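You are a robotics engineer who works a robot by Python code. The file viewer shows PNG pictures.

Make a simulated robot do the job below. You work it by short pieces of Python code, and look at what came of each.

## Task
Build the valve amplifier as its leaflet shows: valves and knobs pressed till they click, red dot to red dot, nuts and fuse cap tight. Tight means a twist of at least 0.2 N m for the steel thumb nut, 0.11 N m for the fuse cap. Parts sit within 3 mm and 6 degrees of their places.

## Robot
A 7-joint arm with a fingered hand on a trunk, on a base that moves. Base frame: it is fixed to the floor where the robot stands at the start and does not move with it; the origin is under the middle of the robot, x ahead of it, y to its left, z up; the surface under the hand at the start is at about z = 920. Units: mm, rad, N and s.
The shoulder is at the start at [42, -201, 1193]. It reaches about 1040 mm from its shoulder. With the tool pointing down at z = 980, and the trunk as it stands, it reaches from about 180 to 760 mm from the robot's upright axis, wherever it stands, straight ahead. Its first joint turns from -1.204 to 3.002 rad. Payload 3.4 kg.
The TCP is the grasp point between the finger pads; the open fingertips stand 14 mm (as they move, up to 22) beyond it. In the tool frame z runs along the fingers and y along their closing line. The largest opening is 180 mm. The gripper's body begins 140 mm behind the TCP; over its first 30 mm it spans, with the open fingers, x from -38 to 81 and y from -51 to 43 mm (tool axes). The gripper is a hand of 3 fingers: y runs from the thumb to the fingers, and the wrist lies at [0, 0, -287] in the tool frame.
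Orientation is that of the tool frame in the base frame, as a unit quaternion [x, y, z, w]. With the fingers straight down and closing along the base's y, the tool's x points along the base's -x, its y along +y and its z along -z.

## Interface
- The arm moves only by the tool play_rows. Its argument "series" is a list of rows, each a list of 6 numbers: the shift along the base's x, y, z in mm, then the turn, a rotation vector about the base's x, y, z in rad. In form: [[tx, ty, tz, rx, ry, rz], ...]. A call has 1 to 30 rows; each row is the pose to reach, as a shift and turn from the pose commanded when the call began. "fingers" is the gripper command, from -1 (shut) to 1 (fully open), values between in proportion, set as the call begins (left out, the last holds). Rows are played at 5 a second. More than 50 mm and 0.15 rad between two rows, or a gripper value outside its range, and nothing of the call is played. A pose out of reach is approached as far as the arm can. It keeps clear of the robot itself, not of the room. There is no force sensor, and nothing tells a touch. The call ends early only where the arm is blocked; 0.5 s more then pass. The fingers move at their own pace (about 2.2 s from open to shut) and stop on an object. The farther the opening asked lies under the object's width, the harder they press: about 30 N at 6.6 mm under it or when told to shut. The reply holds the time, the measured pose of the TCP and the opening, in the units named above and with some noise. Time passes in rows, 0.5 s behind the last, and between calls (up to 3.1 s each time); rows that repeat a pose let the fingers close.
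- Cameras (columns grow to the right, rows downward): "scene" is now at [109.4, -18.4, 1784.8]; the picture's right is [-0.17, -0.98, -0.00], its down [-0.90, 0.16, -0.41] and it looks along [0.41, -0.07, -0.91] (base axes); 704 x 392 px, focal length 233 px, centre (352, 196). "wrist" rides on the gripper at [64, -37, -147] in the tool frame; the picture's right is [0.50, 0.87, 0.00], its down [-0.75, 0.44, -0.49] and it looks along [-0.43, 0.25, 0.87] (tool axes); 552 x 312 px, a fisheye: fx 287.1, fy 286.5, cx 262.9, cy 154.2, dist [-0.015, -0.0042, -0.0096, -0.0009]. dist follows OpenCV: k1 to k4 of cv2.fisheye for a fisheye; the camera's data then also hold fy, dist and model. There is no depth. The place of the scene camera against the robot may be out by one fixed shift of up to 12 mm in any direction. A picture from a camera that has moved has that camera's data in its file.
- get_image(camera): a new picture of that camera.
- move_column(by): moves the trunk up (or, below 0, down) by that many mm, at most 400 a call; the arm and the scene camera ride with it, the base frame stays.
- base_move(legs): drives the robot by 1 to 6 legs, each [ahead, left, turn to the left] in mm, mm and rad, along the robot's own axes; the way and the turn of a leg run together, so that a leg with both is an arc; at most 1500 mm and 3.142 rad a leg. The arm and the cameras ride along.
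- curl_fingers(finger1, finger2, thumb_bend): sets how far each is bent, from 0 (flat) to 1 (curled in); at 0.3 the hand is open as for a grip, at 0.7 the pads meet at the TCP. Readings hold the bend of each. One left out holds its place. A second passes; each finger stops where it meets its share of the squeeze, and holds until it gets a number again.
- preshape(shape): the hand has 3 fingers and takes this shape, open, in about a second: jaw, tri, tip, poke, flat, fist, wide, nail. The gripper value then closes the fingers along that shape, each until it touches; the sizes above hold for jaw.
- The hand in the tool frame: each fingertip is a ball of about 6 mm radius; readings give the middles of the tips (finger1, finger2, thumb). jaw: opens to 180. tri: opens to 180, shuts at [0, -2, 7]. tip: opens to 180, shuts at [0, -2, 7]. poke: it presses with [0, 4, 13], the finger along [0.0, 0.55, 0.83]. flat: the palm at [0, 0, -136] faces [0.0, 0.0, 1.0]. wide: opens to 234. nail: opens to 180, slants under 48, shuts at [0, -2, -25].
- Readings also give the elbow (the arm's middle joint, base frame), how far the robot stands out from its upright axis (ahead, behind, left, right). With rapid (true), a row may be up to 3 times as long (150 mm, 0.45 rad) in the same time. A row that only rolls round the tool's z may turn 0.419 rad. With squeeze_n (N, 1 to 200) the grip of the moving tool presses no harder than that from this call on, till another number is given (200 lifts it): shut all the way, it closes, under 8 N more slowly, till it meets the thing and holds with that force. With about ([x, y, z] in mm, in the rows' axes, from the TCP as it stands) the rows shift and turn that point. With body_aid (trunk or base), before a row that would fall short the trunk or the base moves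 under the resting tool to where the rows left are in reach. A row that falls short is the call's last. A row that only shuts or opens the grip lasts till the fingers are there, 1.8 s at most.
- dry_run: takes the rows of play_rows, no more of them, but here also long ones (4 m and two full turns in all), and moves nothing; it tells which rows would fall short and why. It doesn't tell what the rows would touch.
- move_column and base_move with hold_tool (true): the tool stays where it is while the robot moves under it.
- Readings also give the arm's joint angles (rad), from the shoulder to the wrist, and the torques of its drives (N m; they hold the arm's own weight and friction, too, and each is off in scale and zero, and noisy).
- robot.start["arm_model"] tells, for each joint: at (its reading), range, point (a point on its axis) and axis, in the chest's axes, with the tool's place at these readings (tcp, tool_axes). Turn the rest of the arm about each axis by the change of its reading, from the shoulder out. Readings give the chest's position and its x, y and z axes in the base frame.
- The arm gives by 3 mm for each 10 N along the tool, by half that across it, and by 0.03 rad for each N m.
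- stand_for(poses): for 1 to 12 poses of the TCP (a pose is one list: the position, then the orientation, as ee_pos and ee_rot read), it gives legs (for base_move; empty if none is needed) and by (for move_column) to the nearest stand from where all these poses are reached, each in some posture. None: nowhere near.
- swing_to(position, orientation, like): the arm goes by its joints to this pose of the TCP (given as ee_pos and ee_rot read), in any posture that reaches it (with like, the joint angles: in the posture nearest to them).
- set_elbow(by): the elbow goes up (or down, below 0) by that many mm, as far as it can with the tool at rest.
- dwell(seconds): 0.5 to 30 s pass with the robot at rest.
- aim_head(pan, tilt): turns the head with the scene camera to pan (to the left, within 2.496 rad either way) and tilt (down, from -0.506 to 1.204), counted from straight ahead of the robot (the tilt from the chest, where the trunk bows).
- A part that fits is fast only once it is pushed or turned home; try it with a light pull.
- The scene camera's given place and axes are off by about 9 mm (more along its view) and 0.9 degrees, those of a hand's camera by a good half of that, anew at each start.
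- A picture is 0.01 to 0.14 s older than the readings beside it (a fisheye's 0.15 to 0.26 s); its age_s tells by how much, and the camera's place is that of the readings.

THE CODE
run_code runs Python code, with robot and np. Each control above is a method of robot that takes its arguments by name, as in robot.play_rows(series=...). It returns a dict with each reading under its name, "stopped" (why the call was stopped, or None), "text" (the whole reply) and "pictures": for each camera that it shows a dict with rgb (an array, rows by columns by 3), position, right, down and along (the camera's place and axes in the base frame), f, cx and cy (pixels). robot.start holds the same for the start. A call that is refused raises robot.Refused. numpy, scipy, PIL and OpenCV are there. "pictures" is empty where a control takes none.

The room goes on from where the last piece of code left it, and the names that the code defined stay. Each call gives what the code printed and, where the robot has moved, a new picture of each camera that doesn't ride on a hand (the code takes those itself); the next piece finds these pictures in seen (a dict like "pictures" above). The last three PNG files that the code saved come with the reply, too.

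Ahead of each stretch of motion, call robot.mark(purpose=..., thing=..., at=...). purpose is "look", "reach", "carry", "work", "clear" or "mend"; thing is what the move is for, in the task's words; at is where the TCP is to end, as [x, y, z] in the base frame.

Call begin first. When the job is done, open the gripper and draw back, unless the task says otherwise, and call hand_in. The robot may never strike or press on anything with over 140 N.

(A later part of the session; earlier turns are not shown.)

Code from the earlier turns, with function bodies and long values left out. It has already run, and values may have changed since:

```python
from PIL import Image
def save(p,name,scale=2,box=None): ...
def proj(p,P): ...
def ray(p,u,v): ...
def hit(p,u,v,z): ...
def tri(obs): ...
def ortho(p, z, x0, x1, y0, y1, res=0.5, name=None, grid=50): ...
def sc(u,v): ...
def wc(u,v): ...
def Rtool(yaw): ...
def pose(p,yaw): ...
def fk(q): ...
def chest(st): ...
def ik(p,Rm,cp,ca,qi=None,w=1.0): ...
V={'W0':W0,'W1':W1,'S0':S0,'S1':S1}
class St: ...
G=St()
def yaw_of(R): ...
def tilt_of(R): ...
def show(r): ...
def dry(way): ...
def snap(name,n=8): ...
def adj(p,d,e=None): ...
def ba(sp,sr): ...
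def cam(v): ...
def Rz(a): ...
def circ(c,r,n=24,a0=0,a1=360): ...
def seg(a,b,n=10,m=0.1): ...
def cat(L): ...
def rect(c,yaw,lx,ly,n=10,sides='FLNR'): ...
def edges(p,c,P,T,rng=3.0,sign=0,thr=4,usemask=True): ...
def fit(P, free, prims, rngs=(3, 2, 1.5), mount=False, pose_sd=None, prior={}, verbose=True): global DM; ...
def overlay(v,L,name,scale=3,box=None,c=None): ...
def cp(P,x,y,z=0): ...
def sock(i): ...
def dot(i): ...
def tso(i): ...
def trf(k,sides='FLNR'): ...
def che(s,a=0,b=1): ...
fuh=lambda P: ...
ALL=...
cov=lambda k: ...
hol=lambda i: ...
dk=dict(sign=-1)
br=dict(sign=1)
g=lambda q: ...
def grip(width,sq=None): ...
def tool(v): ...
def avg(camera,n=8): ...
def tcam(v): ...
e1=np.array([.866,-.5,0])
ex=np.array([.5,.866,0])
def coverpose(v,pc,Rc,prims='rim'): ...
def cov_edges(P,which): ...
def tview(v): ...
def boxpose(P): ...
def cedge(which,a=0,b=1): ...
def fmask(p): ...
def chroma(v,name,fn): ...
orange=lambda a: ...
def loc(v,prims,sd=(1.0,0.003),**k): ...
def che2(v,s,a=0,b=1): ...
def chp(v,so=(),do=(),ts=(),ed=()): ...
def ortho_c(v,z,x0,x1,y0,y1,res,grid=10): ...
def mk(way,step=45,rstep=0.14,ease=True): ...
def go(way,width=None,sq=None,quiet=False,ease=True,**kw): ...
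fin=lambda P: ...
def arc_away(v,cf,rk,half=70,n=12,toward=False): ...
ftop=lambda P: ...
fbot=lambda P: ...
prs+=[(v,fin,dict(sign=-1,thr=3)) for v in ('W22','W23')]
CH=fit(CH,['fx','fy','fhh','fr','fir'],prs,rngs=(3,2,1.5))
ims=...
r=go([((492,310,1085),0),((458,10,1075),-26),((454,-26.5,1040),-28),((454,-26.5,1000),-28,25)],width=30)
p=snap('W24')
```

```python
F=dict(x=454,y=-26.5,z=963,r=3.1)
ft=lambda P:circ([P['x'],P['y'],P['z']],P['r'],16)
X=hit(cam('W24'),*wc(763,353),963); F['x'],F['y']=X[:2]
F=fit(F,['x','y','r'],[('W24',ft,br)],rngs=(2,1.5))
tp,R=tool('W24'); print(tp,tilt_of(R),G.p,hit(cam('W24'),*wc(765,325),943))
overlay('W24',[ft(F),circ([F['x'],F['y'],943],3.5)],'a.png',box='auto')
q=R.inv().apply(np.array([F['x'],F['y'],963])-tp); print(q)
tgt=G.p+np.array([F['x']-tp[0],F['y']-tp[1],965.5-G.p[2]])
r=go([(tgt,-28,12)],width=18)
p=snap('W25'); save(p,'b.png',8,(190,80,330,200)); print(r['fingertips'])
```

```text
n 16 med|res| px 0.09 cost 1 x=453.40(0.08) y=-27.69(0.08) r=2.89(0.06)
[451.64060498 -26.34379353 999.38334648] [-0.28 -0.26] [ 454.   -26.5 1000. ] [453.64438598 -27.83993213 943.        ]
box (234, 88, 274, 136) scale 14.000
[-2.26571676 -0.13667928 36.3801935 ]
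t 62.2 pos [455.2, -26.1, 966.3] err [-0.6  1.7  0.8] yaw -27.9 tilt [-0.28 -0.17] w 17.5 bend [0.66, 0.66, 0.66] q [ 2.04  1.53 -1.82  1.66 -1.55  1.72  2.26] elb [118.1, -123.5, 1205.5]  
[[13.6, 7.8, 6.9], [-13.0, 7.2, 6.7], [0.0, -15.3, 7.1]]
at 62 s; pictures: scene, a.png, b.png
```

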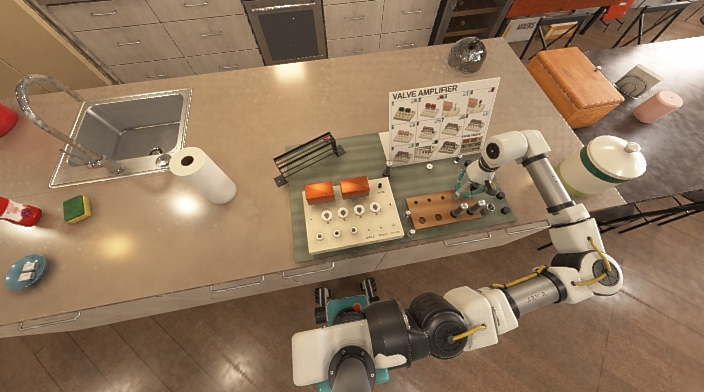

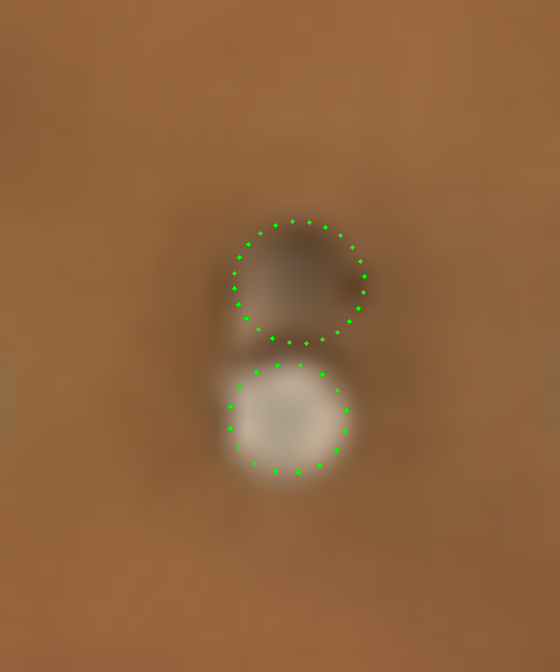

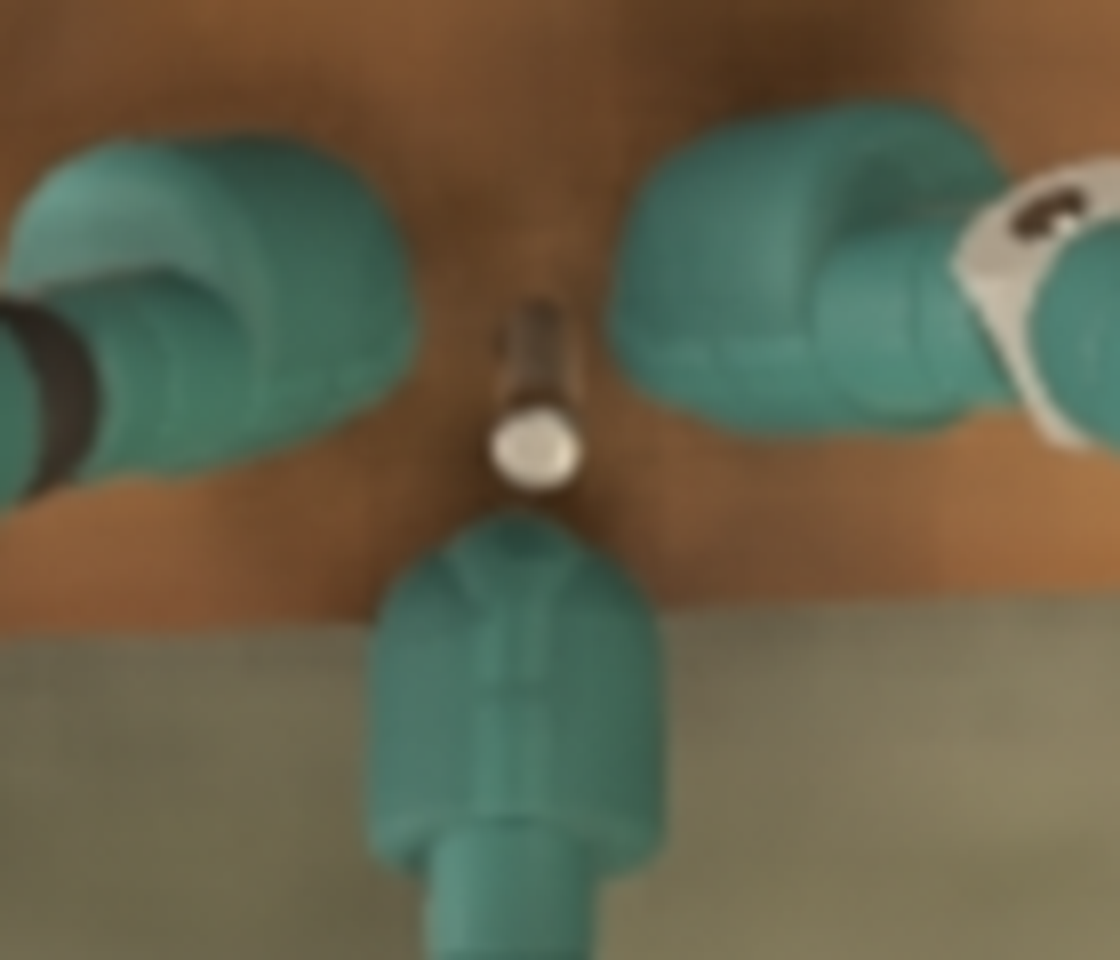

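```python
F2=dict(F); X=hit(cam('W25'),190+537/8-.5,80+449/8-.5,963); F2['x'],F2['y']=X[:2]
F2=fit(F2,['x','y','r'],[('W25',ft,br)],rngs=(2,1.5))
tp,R=tool('W25'); q=R.inv().apply(np.array([F2['x'],F2['y'],963])-tp); print(q,q@e1,q@ex)
dv=R.apply([q[0],q[1],0]); dv[2]=0; print(dv)
r=go([(G.p+dv,G.R)])
p=snap('W26')
r=grip(0,5); print(r['fingertips'])
p=snap('W27')
Image.fromarray(np.hstack([np.array(Image.fromarray(V[v]['rgb']).crop((215,95,295,175)).resize((720,720),Image.BICUBIC)) for v in ('W26','W27')])).save('a.png')
```

```text
n 16 med|res| px 0.10 cost 2 x=454.07(0.08) y=-28.00(0.07) r=2.97(0.05)
[0.57879993 0.83322562 2.965147  ] 0.08462793298900206 1.0109733549799773
[-0.12034359  1.00736449  0.        ]
t 62.9 pos [454.5, -27.1, 964.0] err [-1.1 -0.3 -1.5] yaw -27.9 tilt [-0.28 -0.17] w 17.5 bend [0.66, 0.66, 0.66] q [ 2.04  1.53 -1.82  1.67 -1.55  1.72  2.26] elb [116.3, -122.7, 1204.5]  
t 64.1 pos [454.6, -27.1, 964.1] err [-1.  -0.3 -1.4] yaw -27.9 tilt [-0.28 -0.17] w 0.8 bend [0.69, 0.7, 0.7] q [ 2.04  1.53 -1.82  1.67 -1.55  1.72  2.26] elb [116.3, -122.7, 1204.5]  
[[8.2, 5.6, 8.1], [-5.4, 3.2, 7.2], [-0.4, -6.8, 7.1]]
at 64 s; pictures: scene, a.png
```

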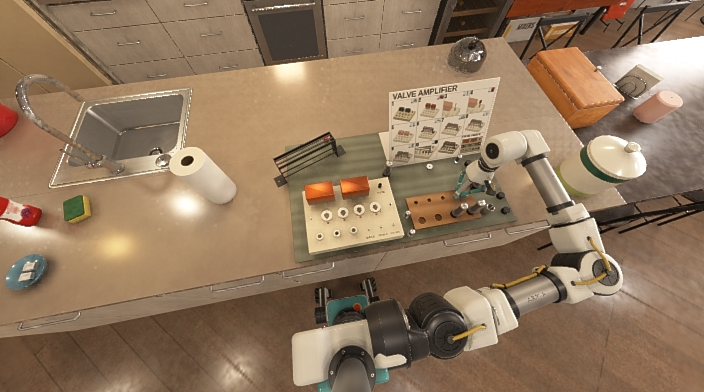

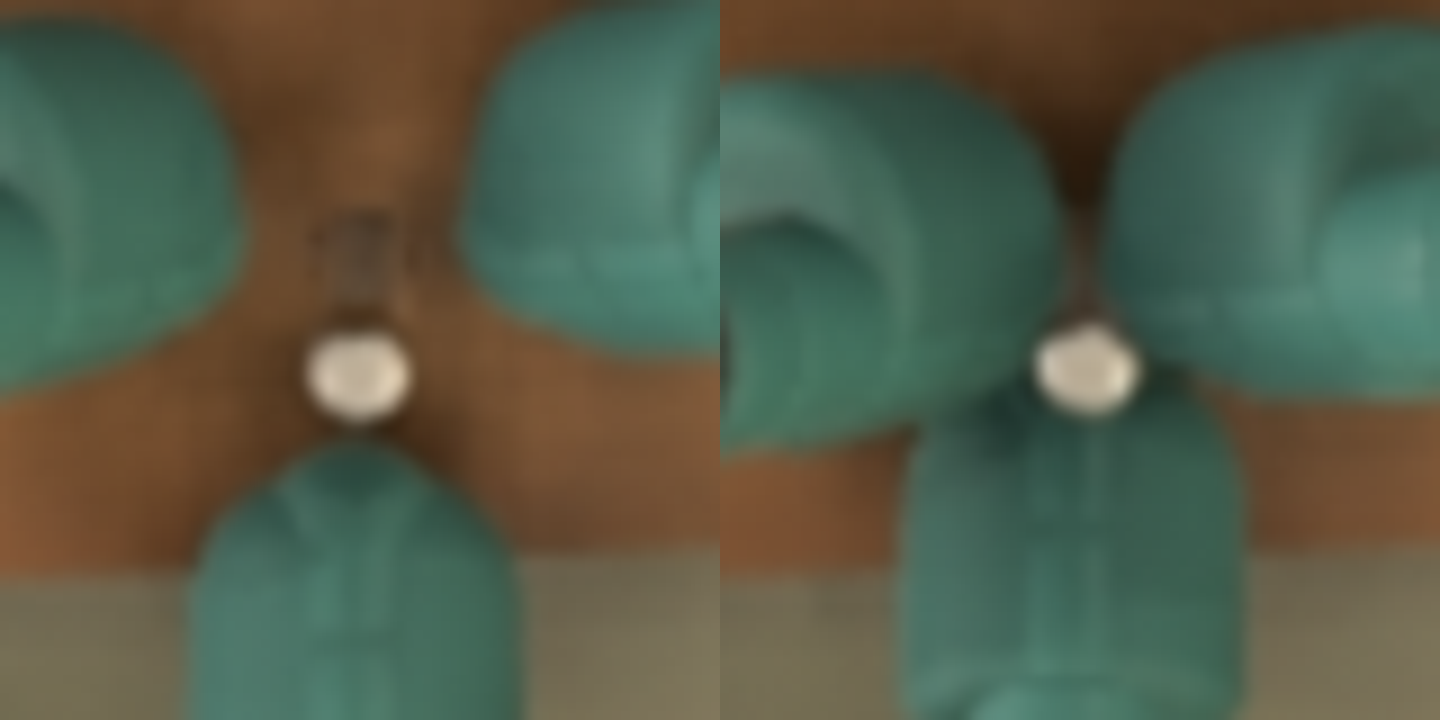

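```python
robot.mark(purpose='carry',thing='fuse',at=[504,287,1015])
r=go([(G.p+[0,0,16],G.R,4),(G.p+[0,0,40],G.R,12)]); print(r['fingertips'])
p=snap('W28')
Image.fromarray(np.hstack([np.array(Image.fromarray(V[v]['rgb']).crop((215,85,295,165)).resize((720,720),Image.BICUBIC)) for v in ('W27','W28')])).save('a.png')
```

```text
t 66.1 pos [455.8, -25.5, 1004.7] err [ 0.2  1.3 -0.8] yaw -27.9 tilt [-0.28 -0.17] w 1.7 bend [0.69, 0.7, 0.7] q [ 2.07  1.51 -1.75  1.64 -1.54  1.82  2.26] elb [120.2, -121.2, 1211.1]  
[[8.6, 5.0, 6.4], [-5.4, 3.2, 7.2], [-0.1, -6.3, 6.6]]
at 66 s; pictures: scene, a.png
```

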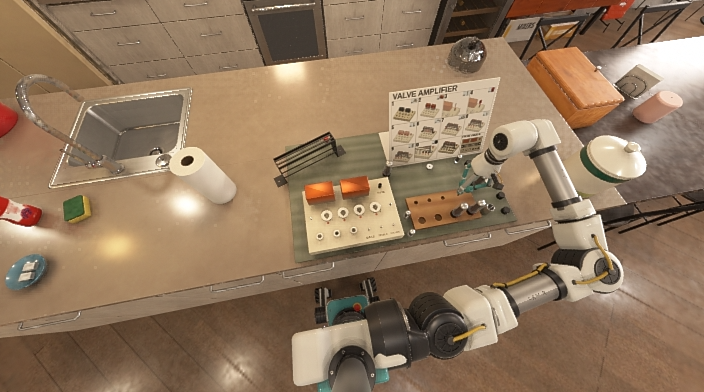

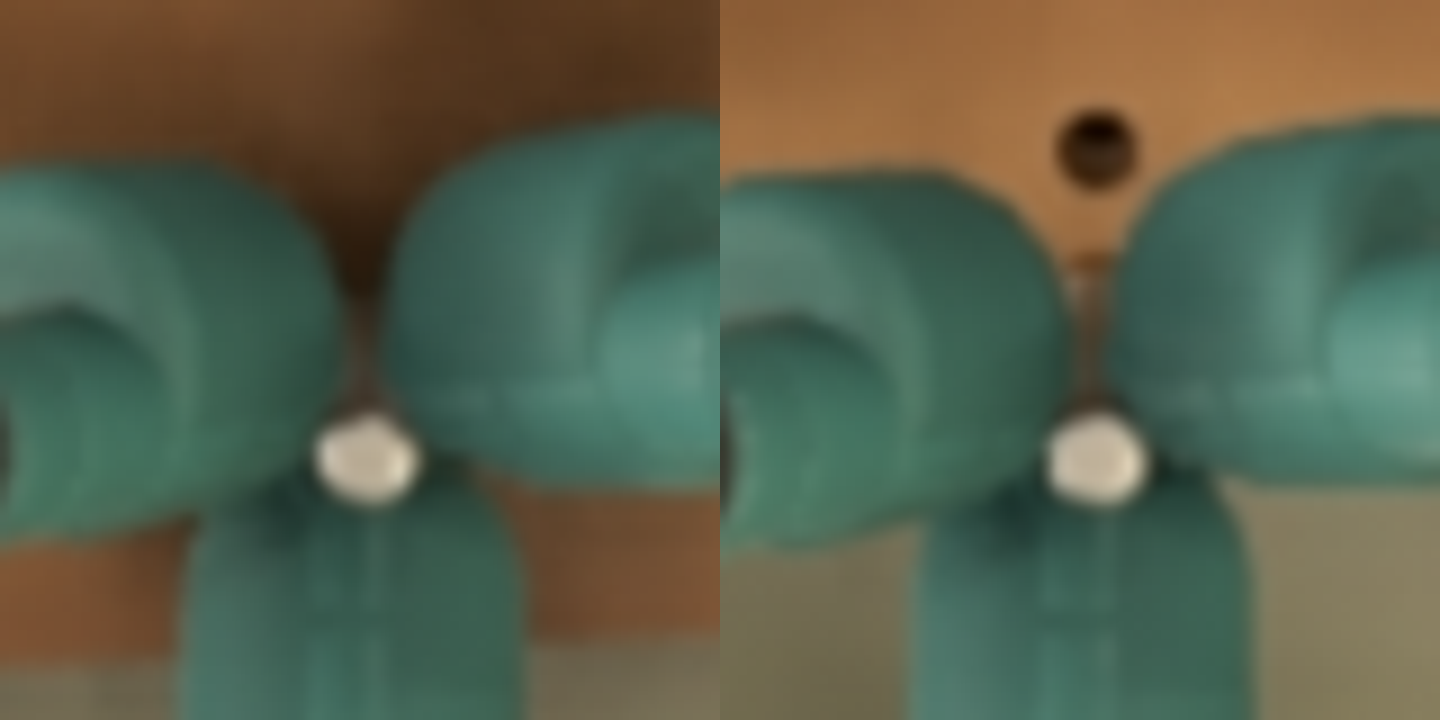

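```python
T=ftop(CH); print(T)
r=go([((458,-10,1055),-27,30),((498,250,1066),1),((T[0]+0.5,T[1]-1.2,1044),5,25)]); print(r['fingertips'])
p=snap('W29')
overlay('W29',[f(CH) for f in ALL],'a.png'); save(p,'b.png',10,(205,80,305,170))
```

```text
[ 503.75962764  286.74196288 1000.80332703]
t 69.0 pos [502.9, 287.9, 1042.7] err [-1.4  2.4 -1.3] yaw 4.8 tilt [ 0.01 -0.23] w 1.8 bend [0.69, 0.7, 0.7] q [ 1.99  0.9  -1.69  1.74 -1.34  1.69  2.4 ] elb [310.9, -3.8, 1285.7]  
[[8.6, 5.0, 6.4], [-5.4, 3.2, 7.2], [-0.1, -6.3, 6.6]]
at 69 s; pictures: scene, a.png, b.png
```

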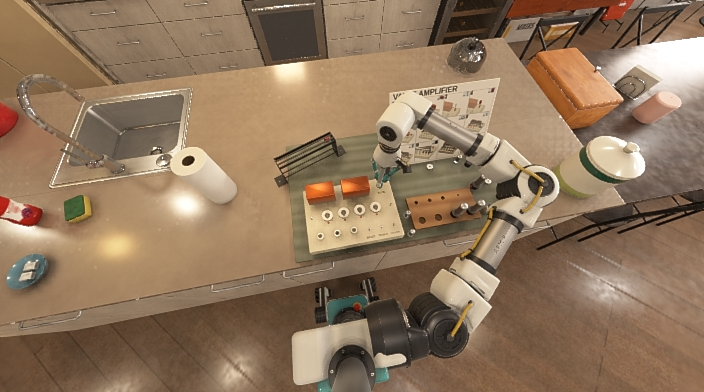

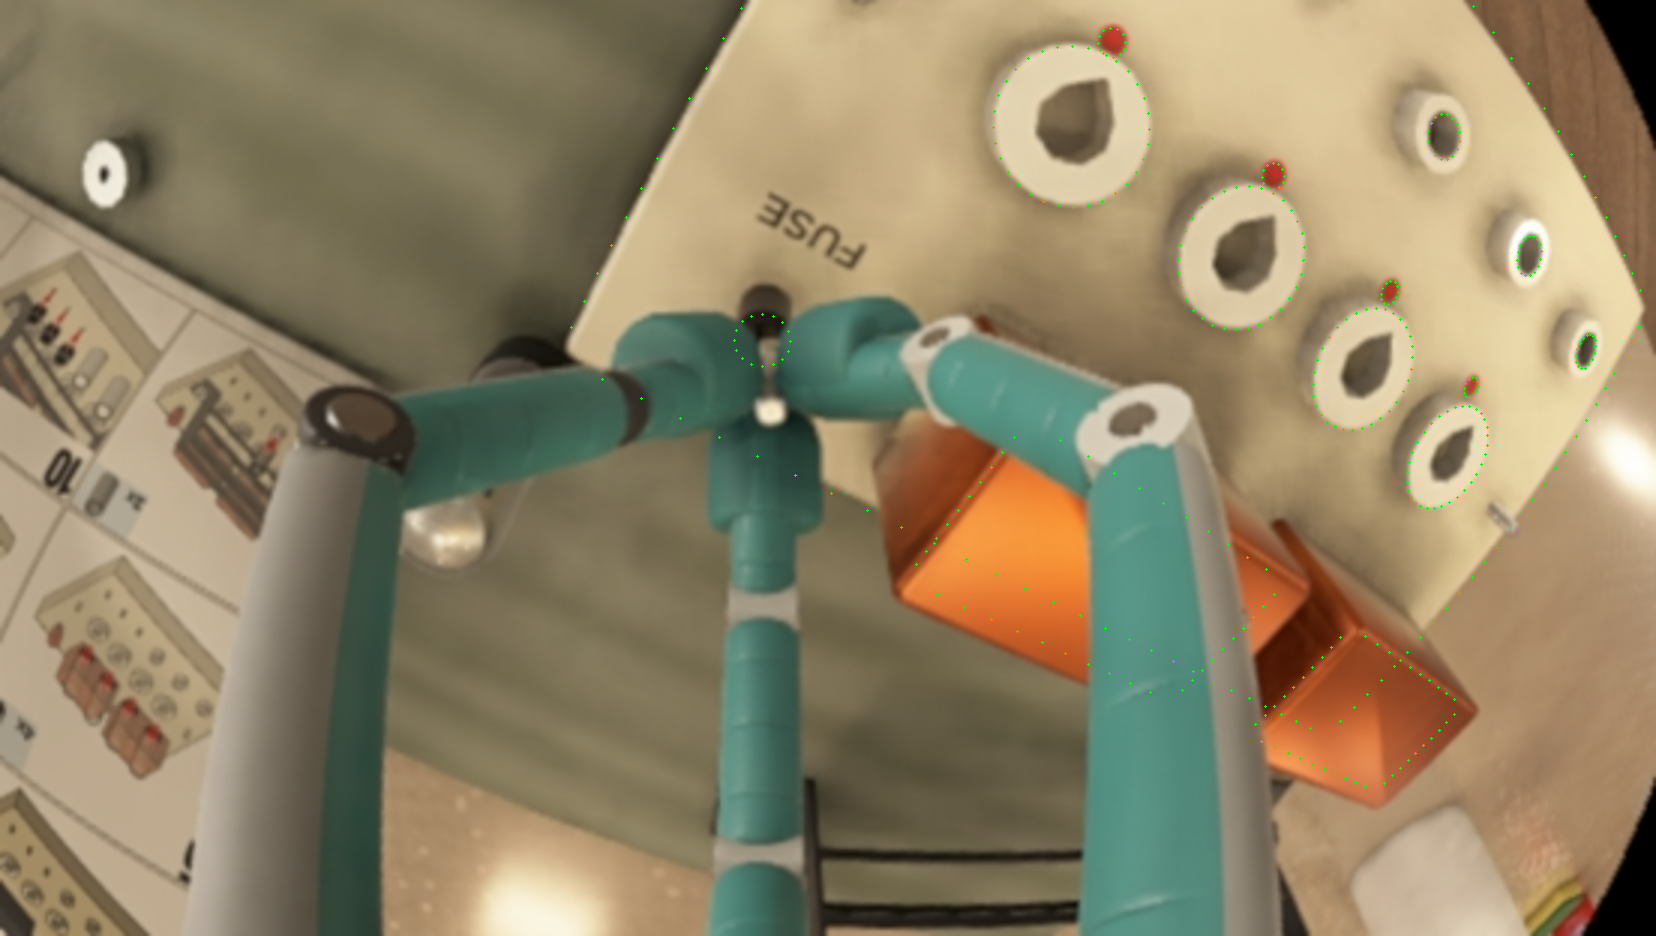

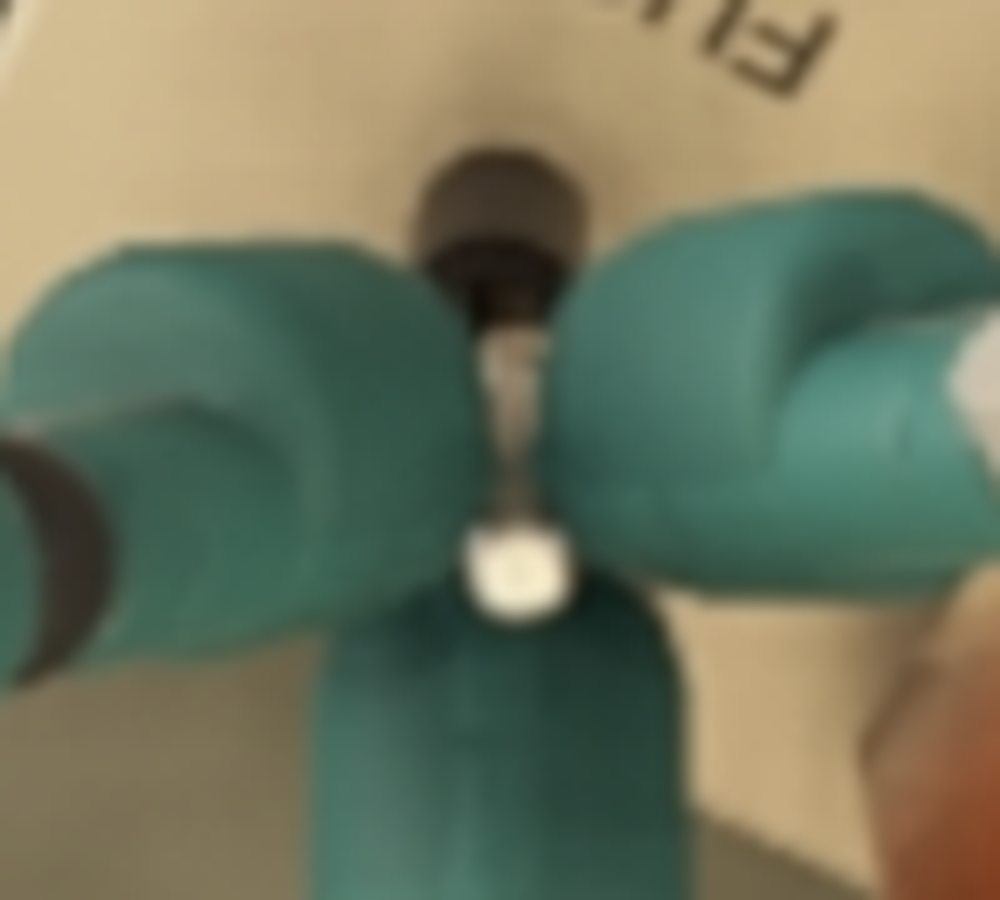

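```python
v='W29'
loc(v,[q[1:] for q in chp(v,(1,2,3,4),(1,2,3,4),(1,2,3),[('R',.5,1),('N',.5,1)])]+[(arc_away(v,fbot,'fr',70,toward=True),dk)],rngs=(4,2.5,1.5))
c=cam(v); cz=c['position'][2]; print(c['position'], cz-cam('W27')['position'][2])
for vv in ('W26','W27'): print(vv,cam(vv)['position'][2],hit(cam(vv),*({'W26':(215+359/9-.5,95+375/9-.5),'W27':(215+369/9-.5,95+370/9-.5)}[vv]),963))
hd=c['position']-T; hd[2]=0; hd/=np.linalg.norm(hd)
for dz in (147.5,149,150.5):
    top=hit(c,256.5,136.7,cz-dz); 
    print(dz,'top',(top-T).round(2),[ (L,(hit(c,256.0,112.2,cz-dz-L)-3.1*hd-T).round(2).tolist()) for L in (30,32)])
print(hd)
```

```text
n 264 med|res| px 0.12 cost 49 
W29 [ 0.8508  0.3101  0.6626 -0.002   0.0017 -0.0006]
[ 440.92354641  250.95683409 1190.90839811] 79.36549525958844
W26 1111.5429269226177 [454.14142496 -26.72605232 963.        ]
W27 1111.5429028497263 [453.86603395 -26.08702128 963.        ]
147.5 top [-2.45  1.35 42.61] [(30, [-2.18, 0.06, 12.61]), (32, [-1.53, 0.44, 10.61])]
149 top [-1.84  1.73 41.11] [(30, [-1.69, 0.35, 11.11]), (32, [-1.04, 0.73, 9.11])]
150.5 top [-1.23  2.11 39.61] [(30, [-1.2, 0.64, 9.61]), (32, [-0.55, 1.02, 7.61])]
[-0.86896425 -0.49487487  0.        ]
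at 69 s; pictures: none, as the robot has not moved
```

```python
r=go([(G.p+[1.45,-1.15,-6.5],G.R,4)])
v='W30'; p=snap(v)
loc(v,[q[1:] for q in chp(v,(1,2,3,4),(1,2,3,4),(1,2,3),[('R',.5,1),('N',.5,1)])]+[(arc_away(v,fbot,'fr',70,toward=True),dk)],rngs=(4,2.5,1.5))
c=cam(v); cz=c['position'][2]; print(c['position']-cam('W29')['position'])
print(hit(c,256.5,136.7,cz-148.7)-T,hit(c,256.0,112.2,cz-148.7-32)-3.1*hd-T)
im=overlay(v,[fuh(CH),fin(CH)],None,scale=12,box=(225,85,290,150)); Image.fromarray(np.hstack([im,np.array(Image.fromarray(p['rgb']).crop((225,85,290,150)).resize((780,780),Image.BICUBIC))])).save('a.png')
```

```text
t 70.0 pos [504.7, 285.8, 1037.3] err [-1.   1.4 -0.2] yaw 4.8 tilt [ 0.01 -0.23] w 1.9 bend [0.69, 0.7, 0.7] q [ 1.98  0.9  -1.69  1.74 -1.35  1.68  2.4 ] elb [311.2, -6.7, 1282.6]  
n 261 med|res| px 0.12 cost 45 
W30 [ 0.1814  1.0234  1.2512 -0.0003 -0.001   0.0005]
[ 1.94316631 -1.98461    -5.3129466 ]
[ 0.15970918 -0.2529256  36.09212448] [ 0.99807778 -1.19875737  4.09212448]
at 70 s; pictures: scene, a.png
```

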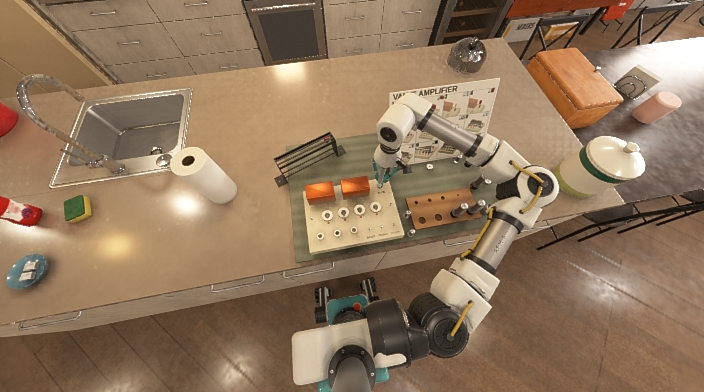

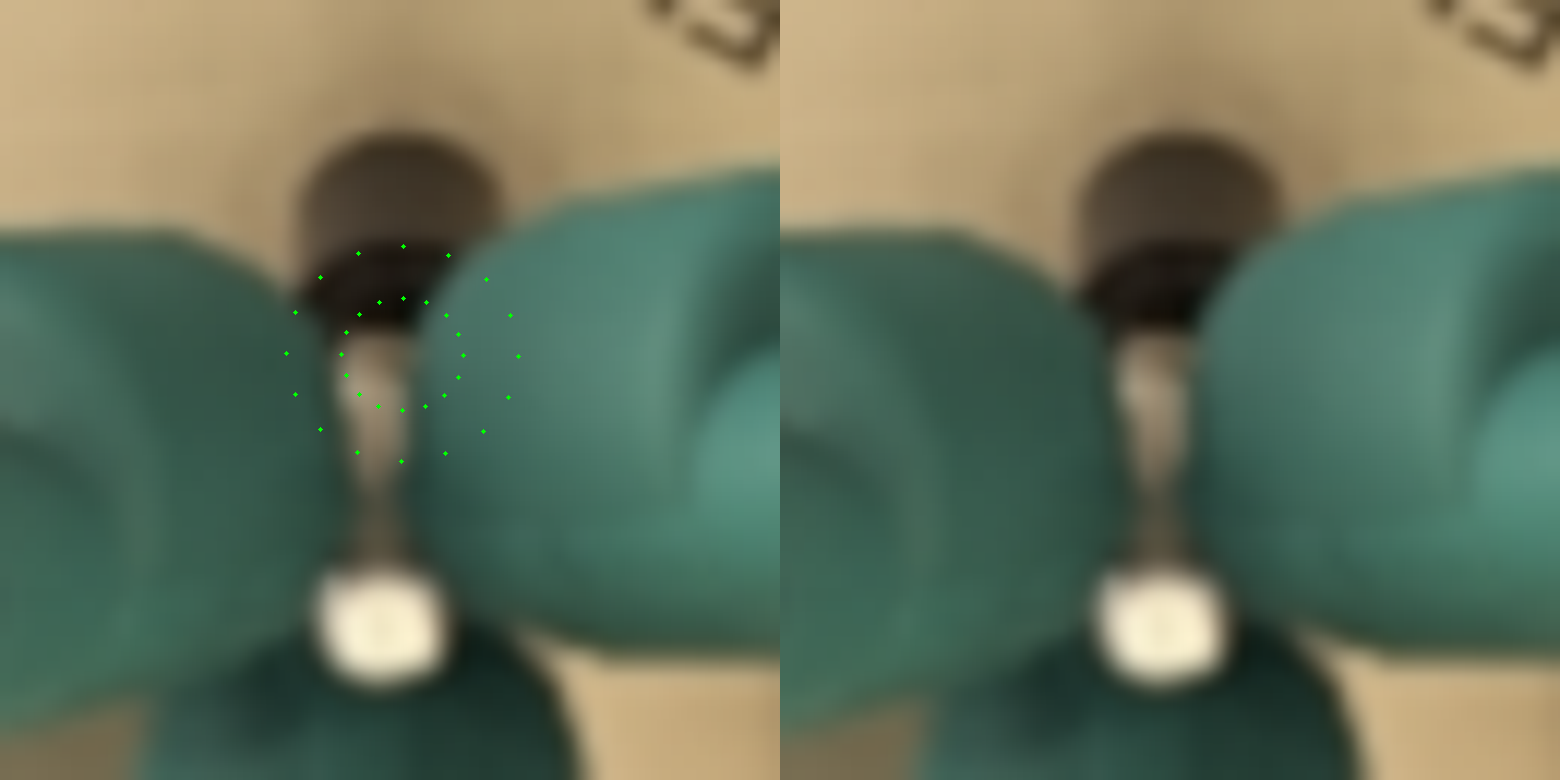

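```python
def fusecheck(v):
    p=snap(v)
    loc(v,[q[1:] for q in chp(v,(1,2,3,4),(1,2,3,4),(1,2,3),[('R',.5,1),('N',.5,1)])]+[(arc_away(v,fbot,'fr',70,toward=True),dk)],rngs=(4,2.5,1.5),verbose=False)
    c=cam(v); cz=c['position'][2]; print(c['position'])
    print(hit(c,256.5,136.7,cz-148.7)-T,hit(c,256.0,112.2,cz-148.7-32)-3.1*hd-T)
    im=overlay(v,[fuh(CH),fin(CH)],None,scale=12,box=(225,85,290,150)); Image.fromarray(np.hstack([im,np.array(Image.fromarray(p['rgb']).crop((225,85,290,150)).resize((780,780),Image.BICUBIC))])).save('a.png')
print(cam('W30')['position'])
r=go([(G.p+[-0.8,0.9,-2],G.R,4)])
fusecheck('W31')
```

```text
[ 442.86671273  248.97222409 1185.59545151]
t 70.6 pos [504.5, 285.9, 1035.1] err [-0.4  0.6 -0.4] yaw 4.8 tilt [ 0.01 -0.23] w 1.8 bend [0.69, 0.7, 0.7] q [ 1.98  0.9  -1.69  1.74 -1.35  1.68  2.4 ] elb [311.2, -6.7, 1282.6]  
[ 442.13225274  250.21662509 1183.54875975]
[-0.56098756  1.07158474 34.04543272] [0.28921133 0.12250502 2.04543272]
at 71 s; pictures: scene, a.png
```

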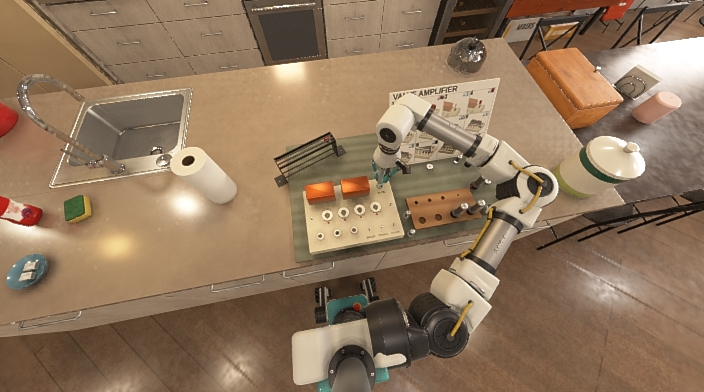

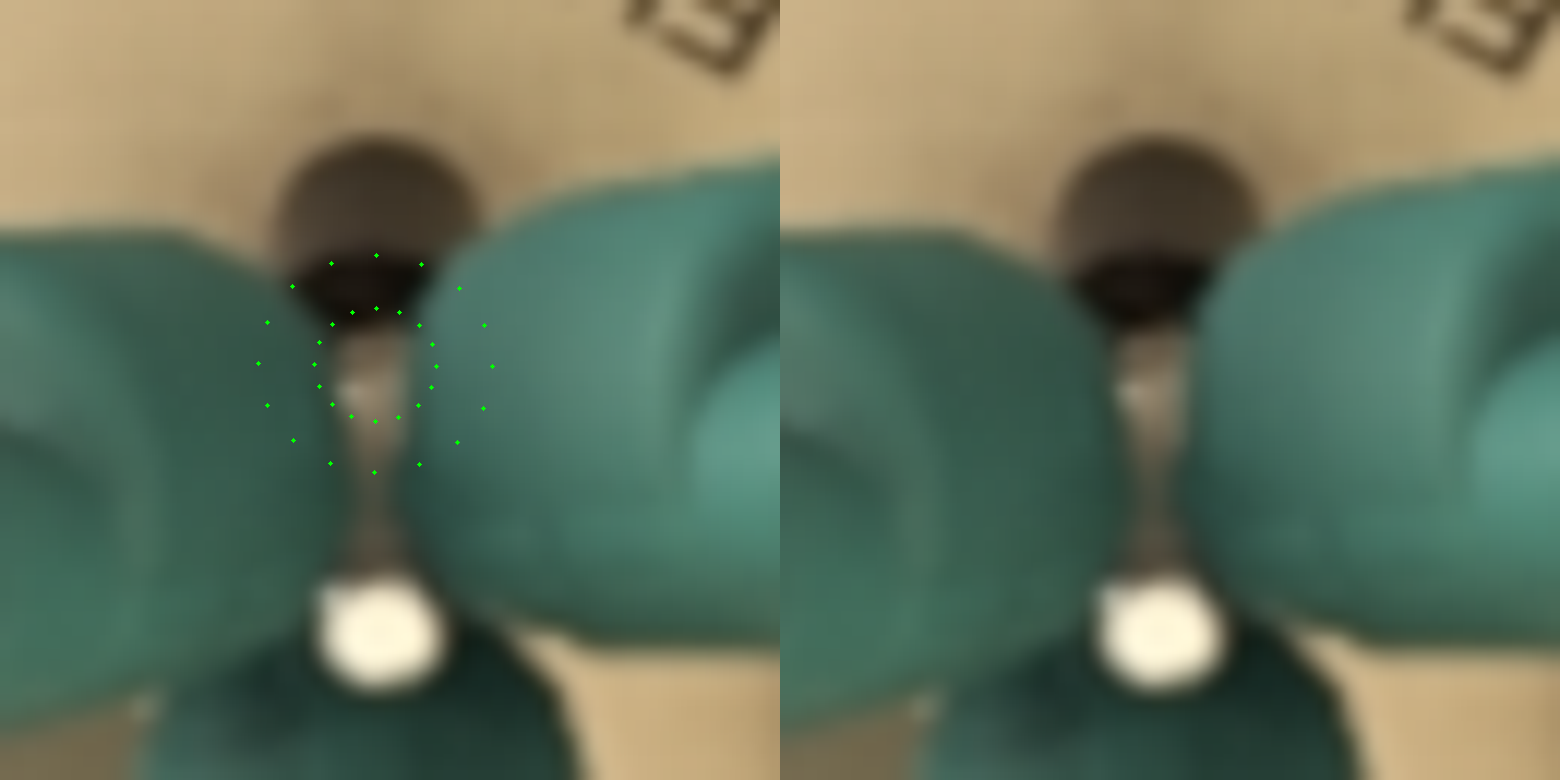

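```python
r=go([(G.p+[0,0,-6],G.R,2)]); print(r['fingertips'])
fusecheck('W32')
```

```text
t 71.7 pos [504.9, 287.4, 1028.8] err [-0.   2.1 -0.7] yaw 4.8 tilt [ 0.01 -0.23] w 1.8 bend [0.69, 0.7, 0.7] q [ 1.97  0.9  -1.7   1.75 -1.35  1.67  2.4 ] elb [313.1, -8.2, 1281.9]  
[[8.6, 5.0, 6.4], [-3.4, 3.6, 6.5], [-0.1, -6.3, 6.6]]
[ 442.92170447  250.56697785 1177.5217683 ]
[ 0.03897881  1.40827544 28.01844128] [ 0.85543937  0.47083535 -3.98155872]
at 72 s; pictures: scene, a.png
```

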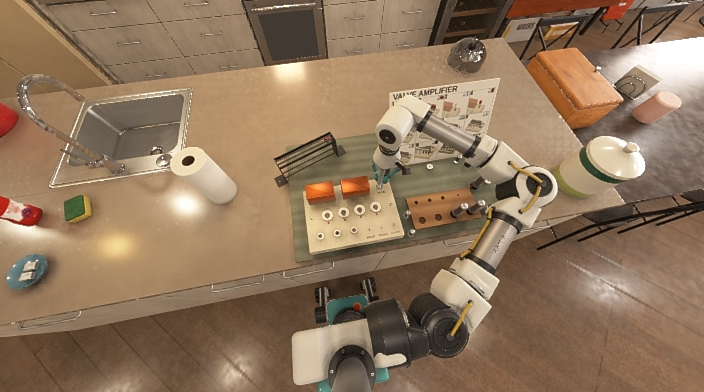

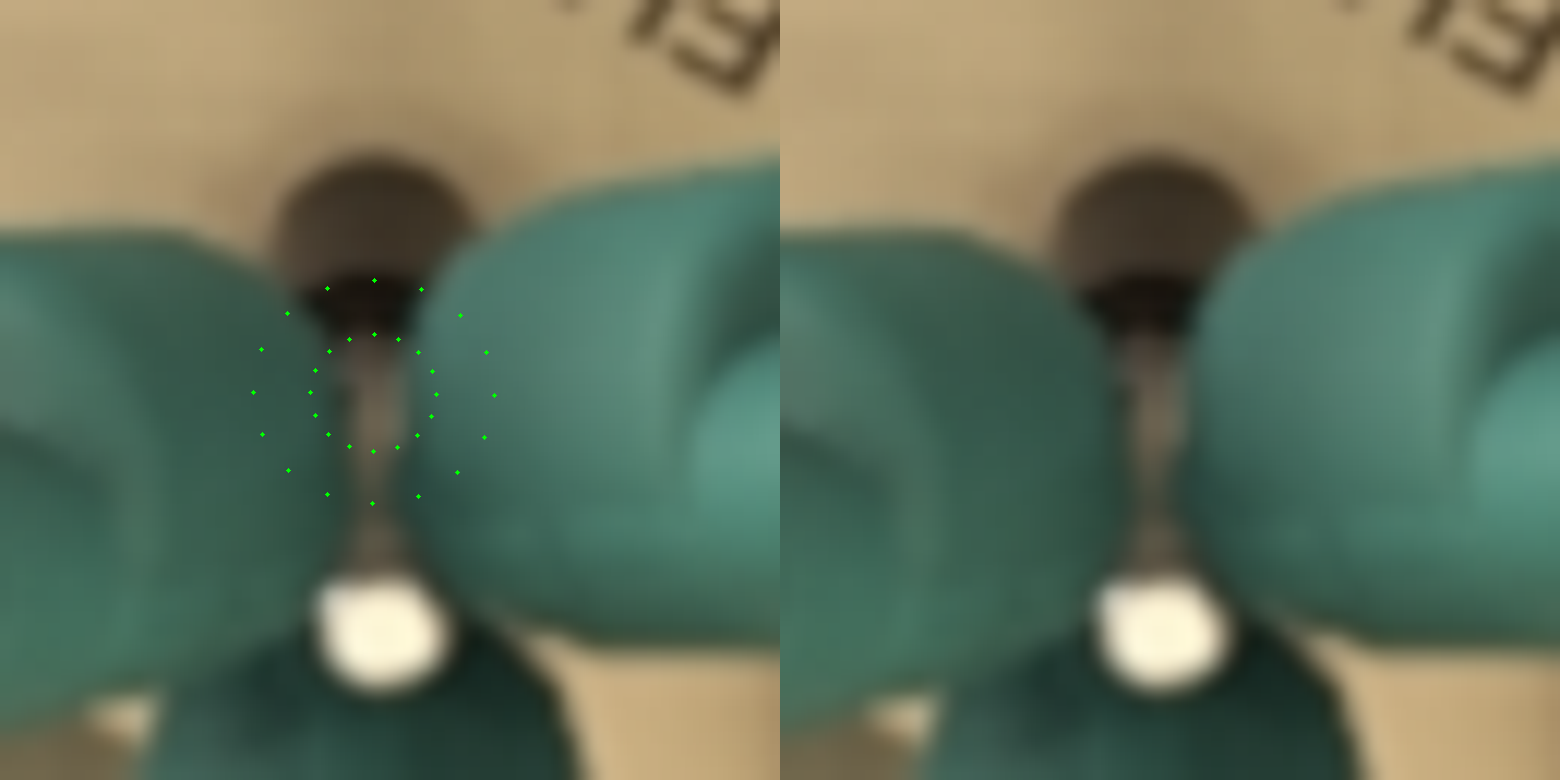

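```python
r=go([(G.p+[0,-1.0,-4],G.R,3),(G.p+[0,-1.2,-13.5],G.R,3)]); print(r['fingertips'],r['joint torques'])
fusecheck('W33')
robot.mark(purpose='clear',thing='fuse',at=[504,286,1075])
r=grip(24)
p=snap('W34'); save(p,'b.png',10,(205,80,305,170))
```

```text
t 73.5 pos [505.4, 284.9, 1016.9] err [0.5 0.8 0.9] yaw 4.8 tilt [ 0.12 -0.22] w 1.9 bend [0.69, 0.7, 0.7] q [ 1.95  0.92 -1.7   1.76 -1.37  1.65  2.4 ] elb [309.1, -11.1, 1276.0]  
[[6.9, 4.0, 6.8], [-6.6, 3.2, 7.0], [-0.1, -6.3, 6.6]] [23.82, -1.96, 6.24, -1.9, 0.58, 0.42, 0.08]
[ 442.28801001  249.20147965 1165.05483868]
[-0.39246016 -0.01254784 15.55151165] [  0.45758562  -0.96841522 -16.44848835]
t 74.6 pos [505.0, 284.4, 1016.7] err [0.1 0.3 0.7] yaw 4.8 tilt [ 0.01 -0.23] w 24.3 bend [0.65, 0.65, 0.64] q [ 1.95  0.92 -1.7   1.76 -1.37  1.65  2.4 ] elb [311.8, -9.4, 1274.2]
at 75 s; pictures: scene, a.png, b.png
```

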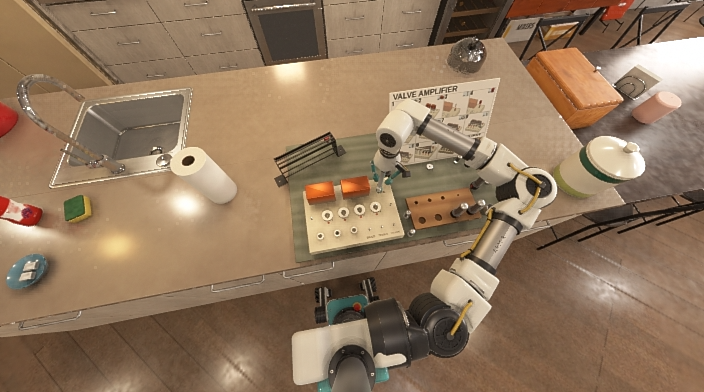

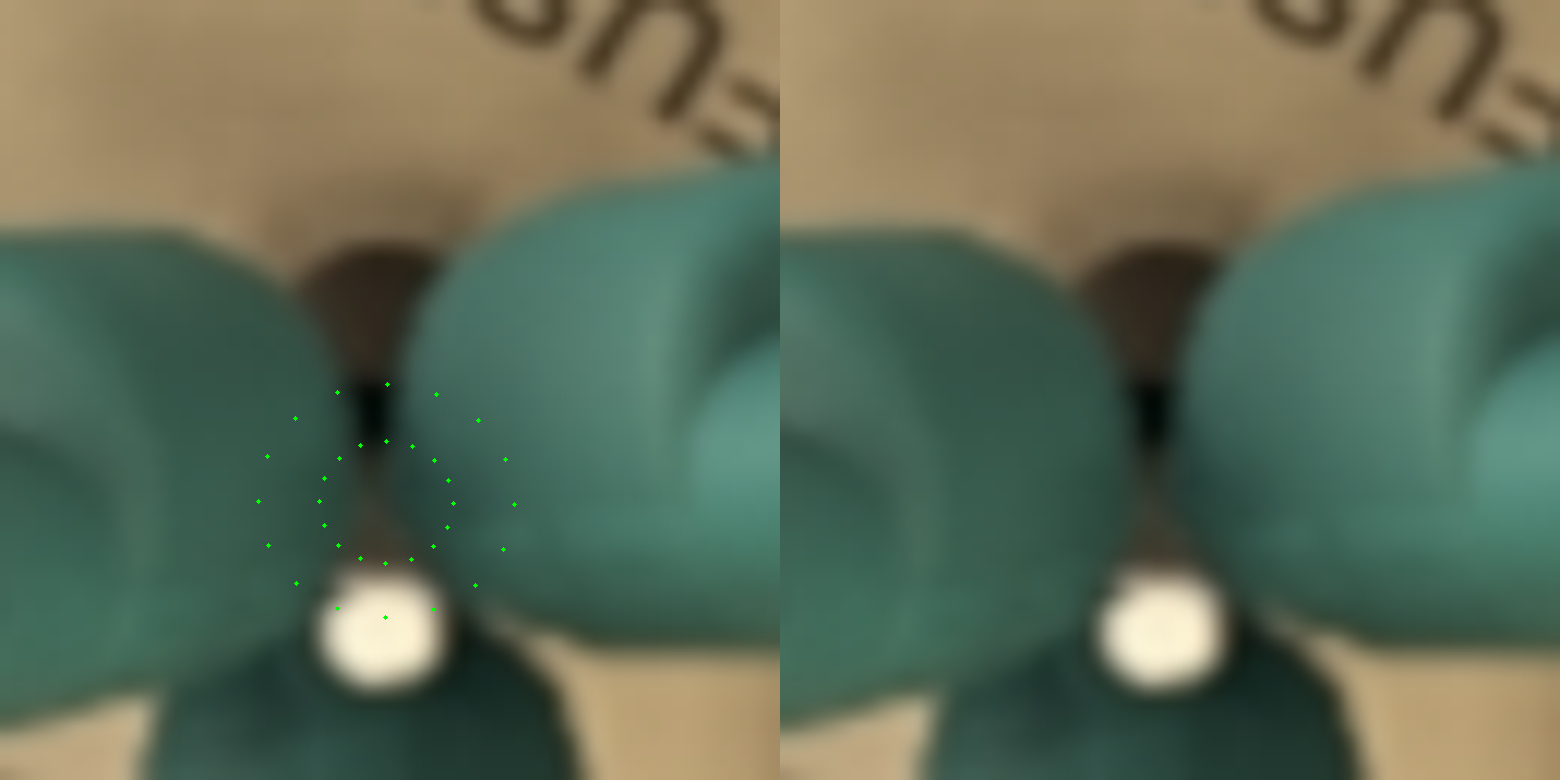

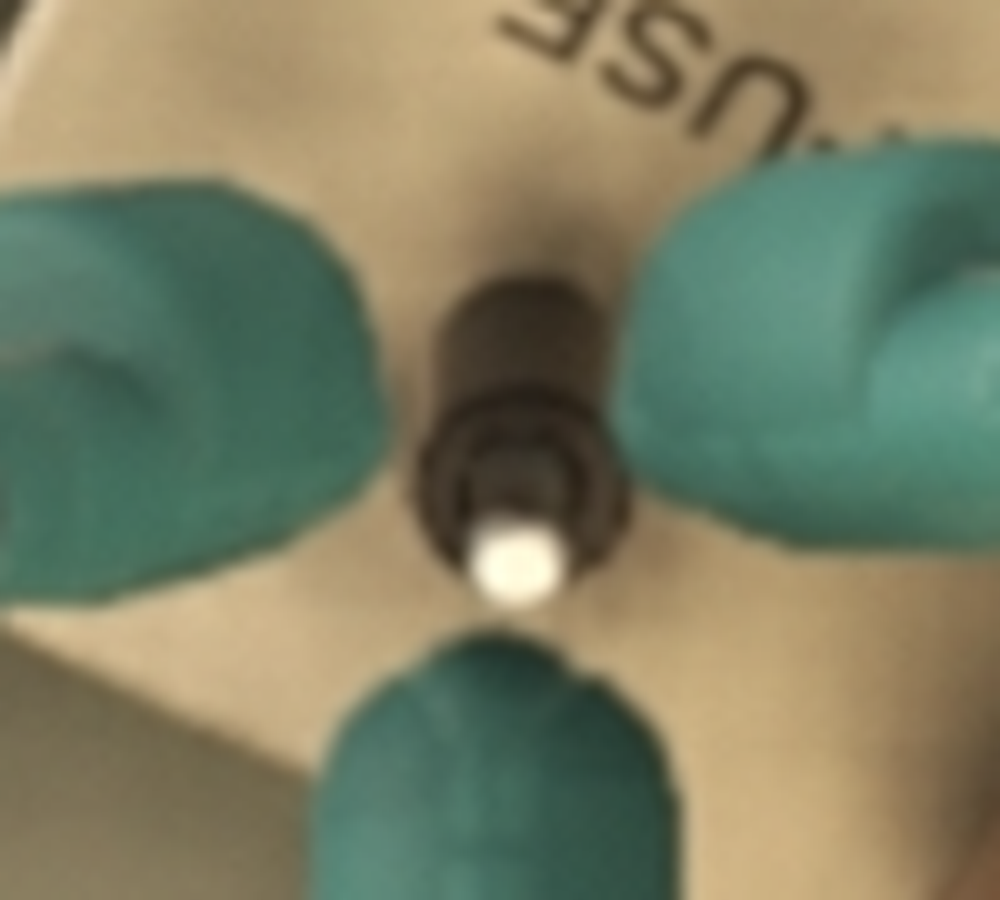

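```python
v='W34'; p=snap(v); print(p['ntaken'])
loc(v,[q[1:] for q in chp(v,(1,2,3,4),(1,2,3,4),(1,2),[('R',.5,1)])]+[(arc_away(v,fbot,'fr',70,toward=True),dk)],rngs=(4,2.5,1.5))
F3_=fit(dict(x=T[0],y=T[1],z=T[2]+13,r=3),['z','r'],[(v,ft,br)]); print(F3_['z']-T[2])
im=overlay(v,[fuh(CH),ft(F3_)],None,scale=12,box=(225,95,290,160))
l=[np.array(Image.fromarray(V['W0']['rgb']).crop((100,240,230,312)).rotate(180).resize((1300,720),Image.BICUBIC))]
Image.fromarray(im).save('a.png'); Image.fromarray(l[0]).save('b.png')
print('cap',tri([(cam('W2'),*wc(301,641)),(cam('W3'),*wc(14,500)),(cam('W24'),*wc(1503,864)),(cam('W22'),*wc(667,855))]))
print('holeR',tri([(cam('W2'),*wc(351,531)),(cam('W1'),*wc(557,573)),(cam('W22'),*wc(626,723)),(cam('W23'),*wc(609,798))]))
print('holeL',tri([(cam('W1'),*wc(1036,619)),(cam('W14'),*wc(464,626)),(cam('W16'),*wc(496,556)),(cam('W12'),*wc(492,538))]))
print('top corners',tri([(cam('W1'),*wc(573,759)),(cam('W2'),*wc(286,738))]),tri([(cam('W1'),*wc(1035,787)),(cam('W14'),*wc(307,826)),(cam('W16'),*wc(327,725))]),tri([(cam('W1'),*wc(1064,724)),(cam('W14'),*wc(376,816)),(cam('W16'),*wc(426,700))]))
```

```text
17
n 230 med|res| px 0.12 cost 45 
W34 [-0.1648  0.8182  0.2834  0.0002  0.0011 -0.0012]
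n 16 med|res| px 0.45 cost 14 z=1011.44(0.21) r=2.49(0.08)
10.63335847295616
cap (array([789.97747054, 484.54622026, 948.16476265]), [[-0.1, -0.0], [0.1, -1.2], [0.6, 0.6], [0.7, -0.5]])
holeR (array([725.41579091, 424.13407844, 932.79689054]), [[0.3, -0.2], [0.2, 0.2], [-0.3, -0.0], [0.0, 0.2]])
holeL (array([603.90221504, 697.89552654, 915.34645258]), [[0.1, 0.1], [-0.2, -0.2], [0.6, 0.1], [-0.4, -0.1]])
top corners (array([ 729.7047244 ,  461.78742778, 1053.87668432]), [[0.0, -0.0], [-0.0, 0.0]]) (array([ 643.53610388,  706.51242296, 1022.26865223]), [[1.8, -0.6], [-6.3, -1.5], [3.3, 0.0]]) (array([ 585.50958467,  658.75301977, 1044.6778287 ]), [[0.3, 0.7], [-0.3, 0.0], [0.7, -1.2]])
at 75 s; pictures: a.png, b.png
```

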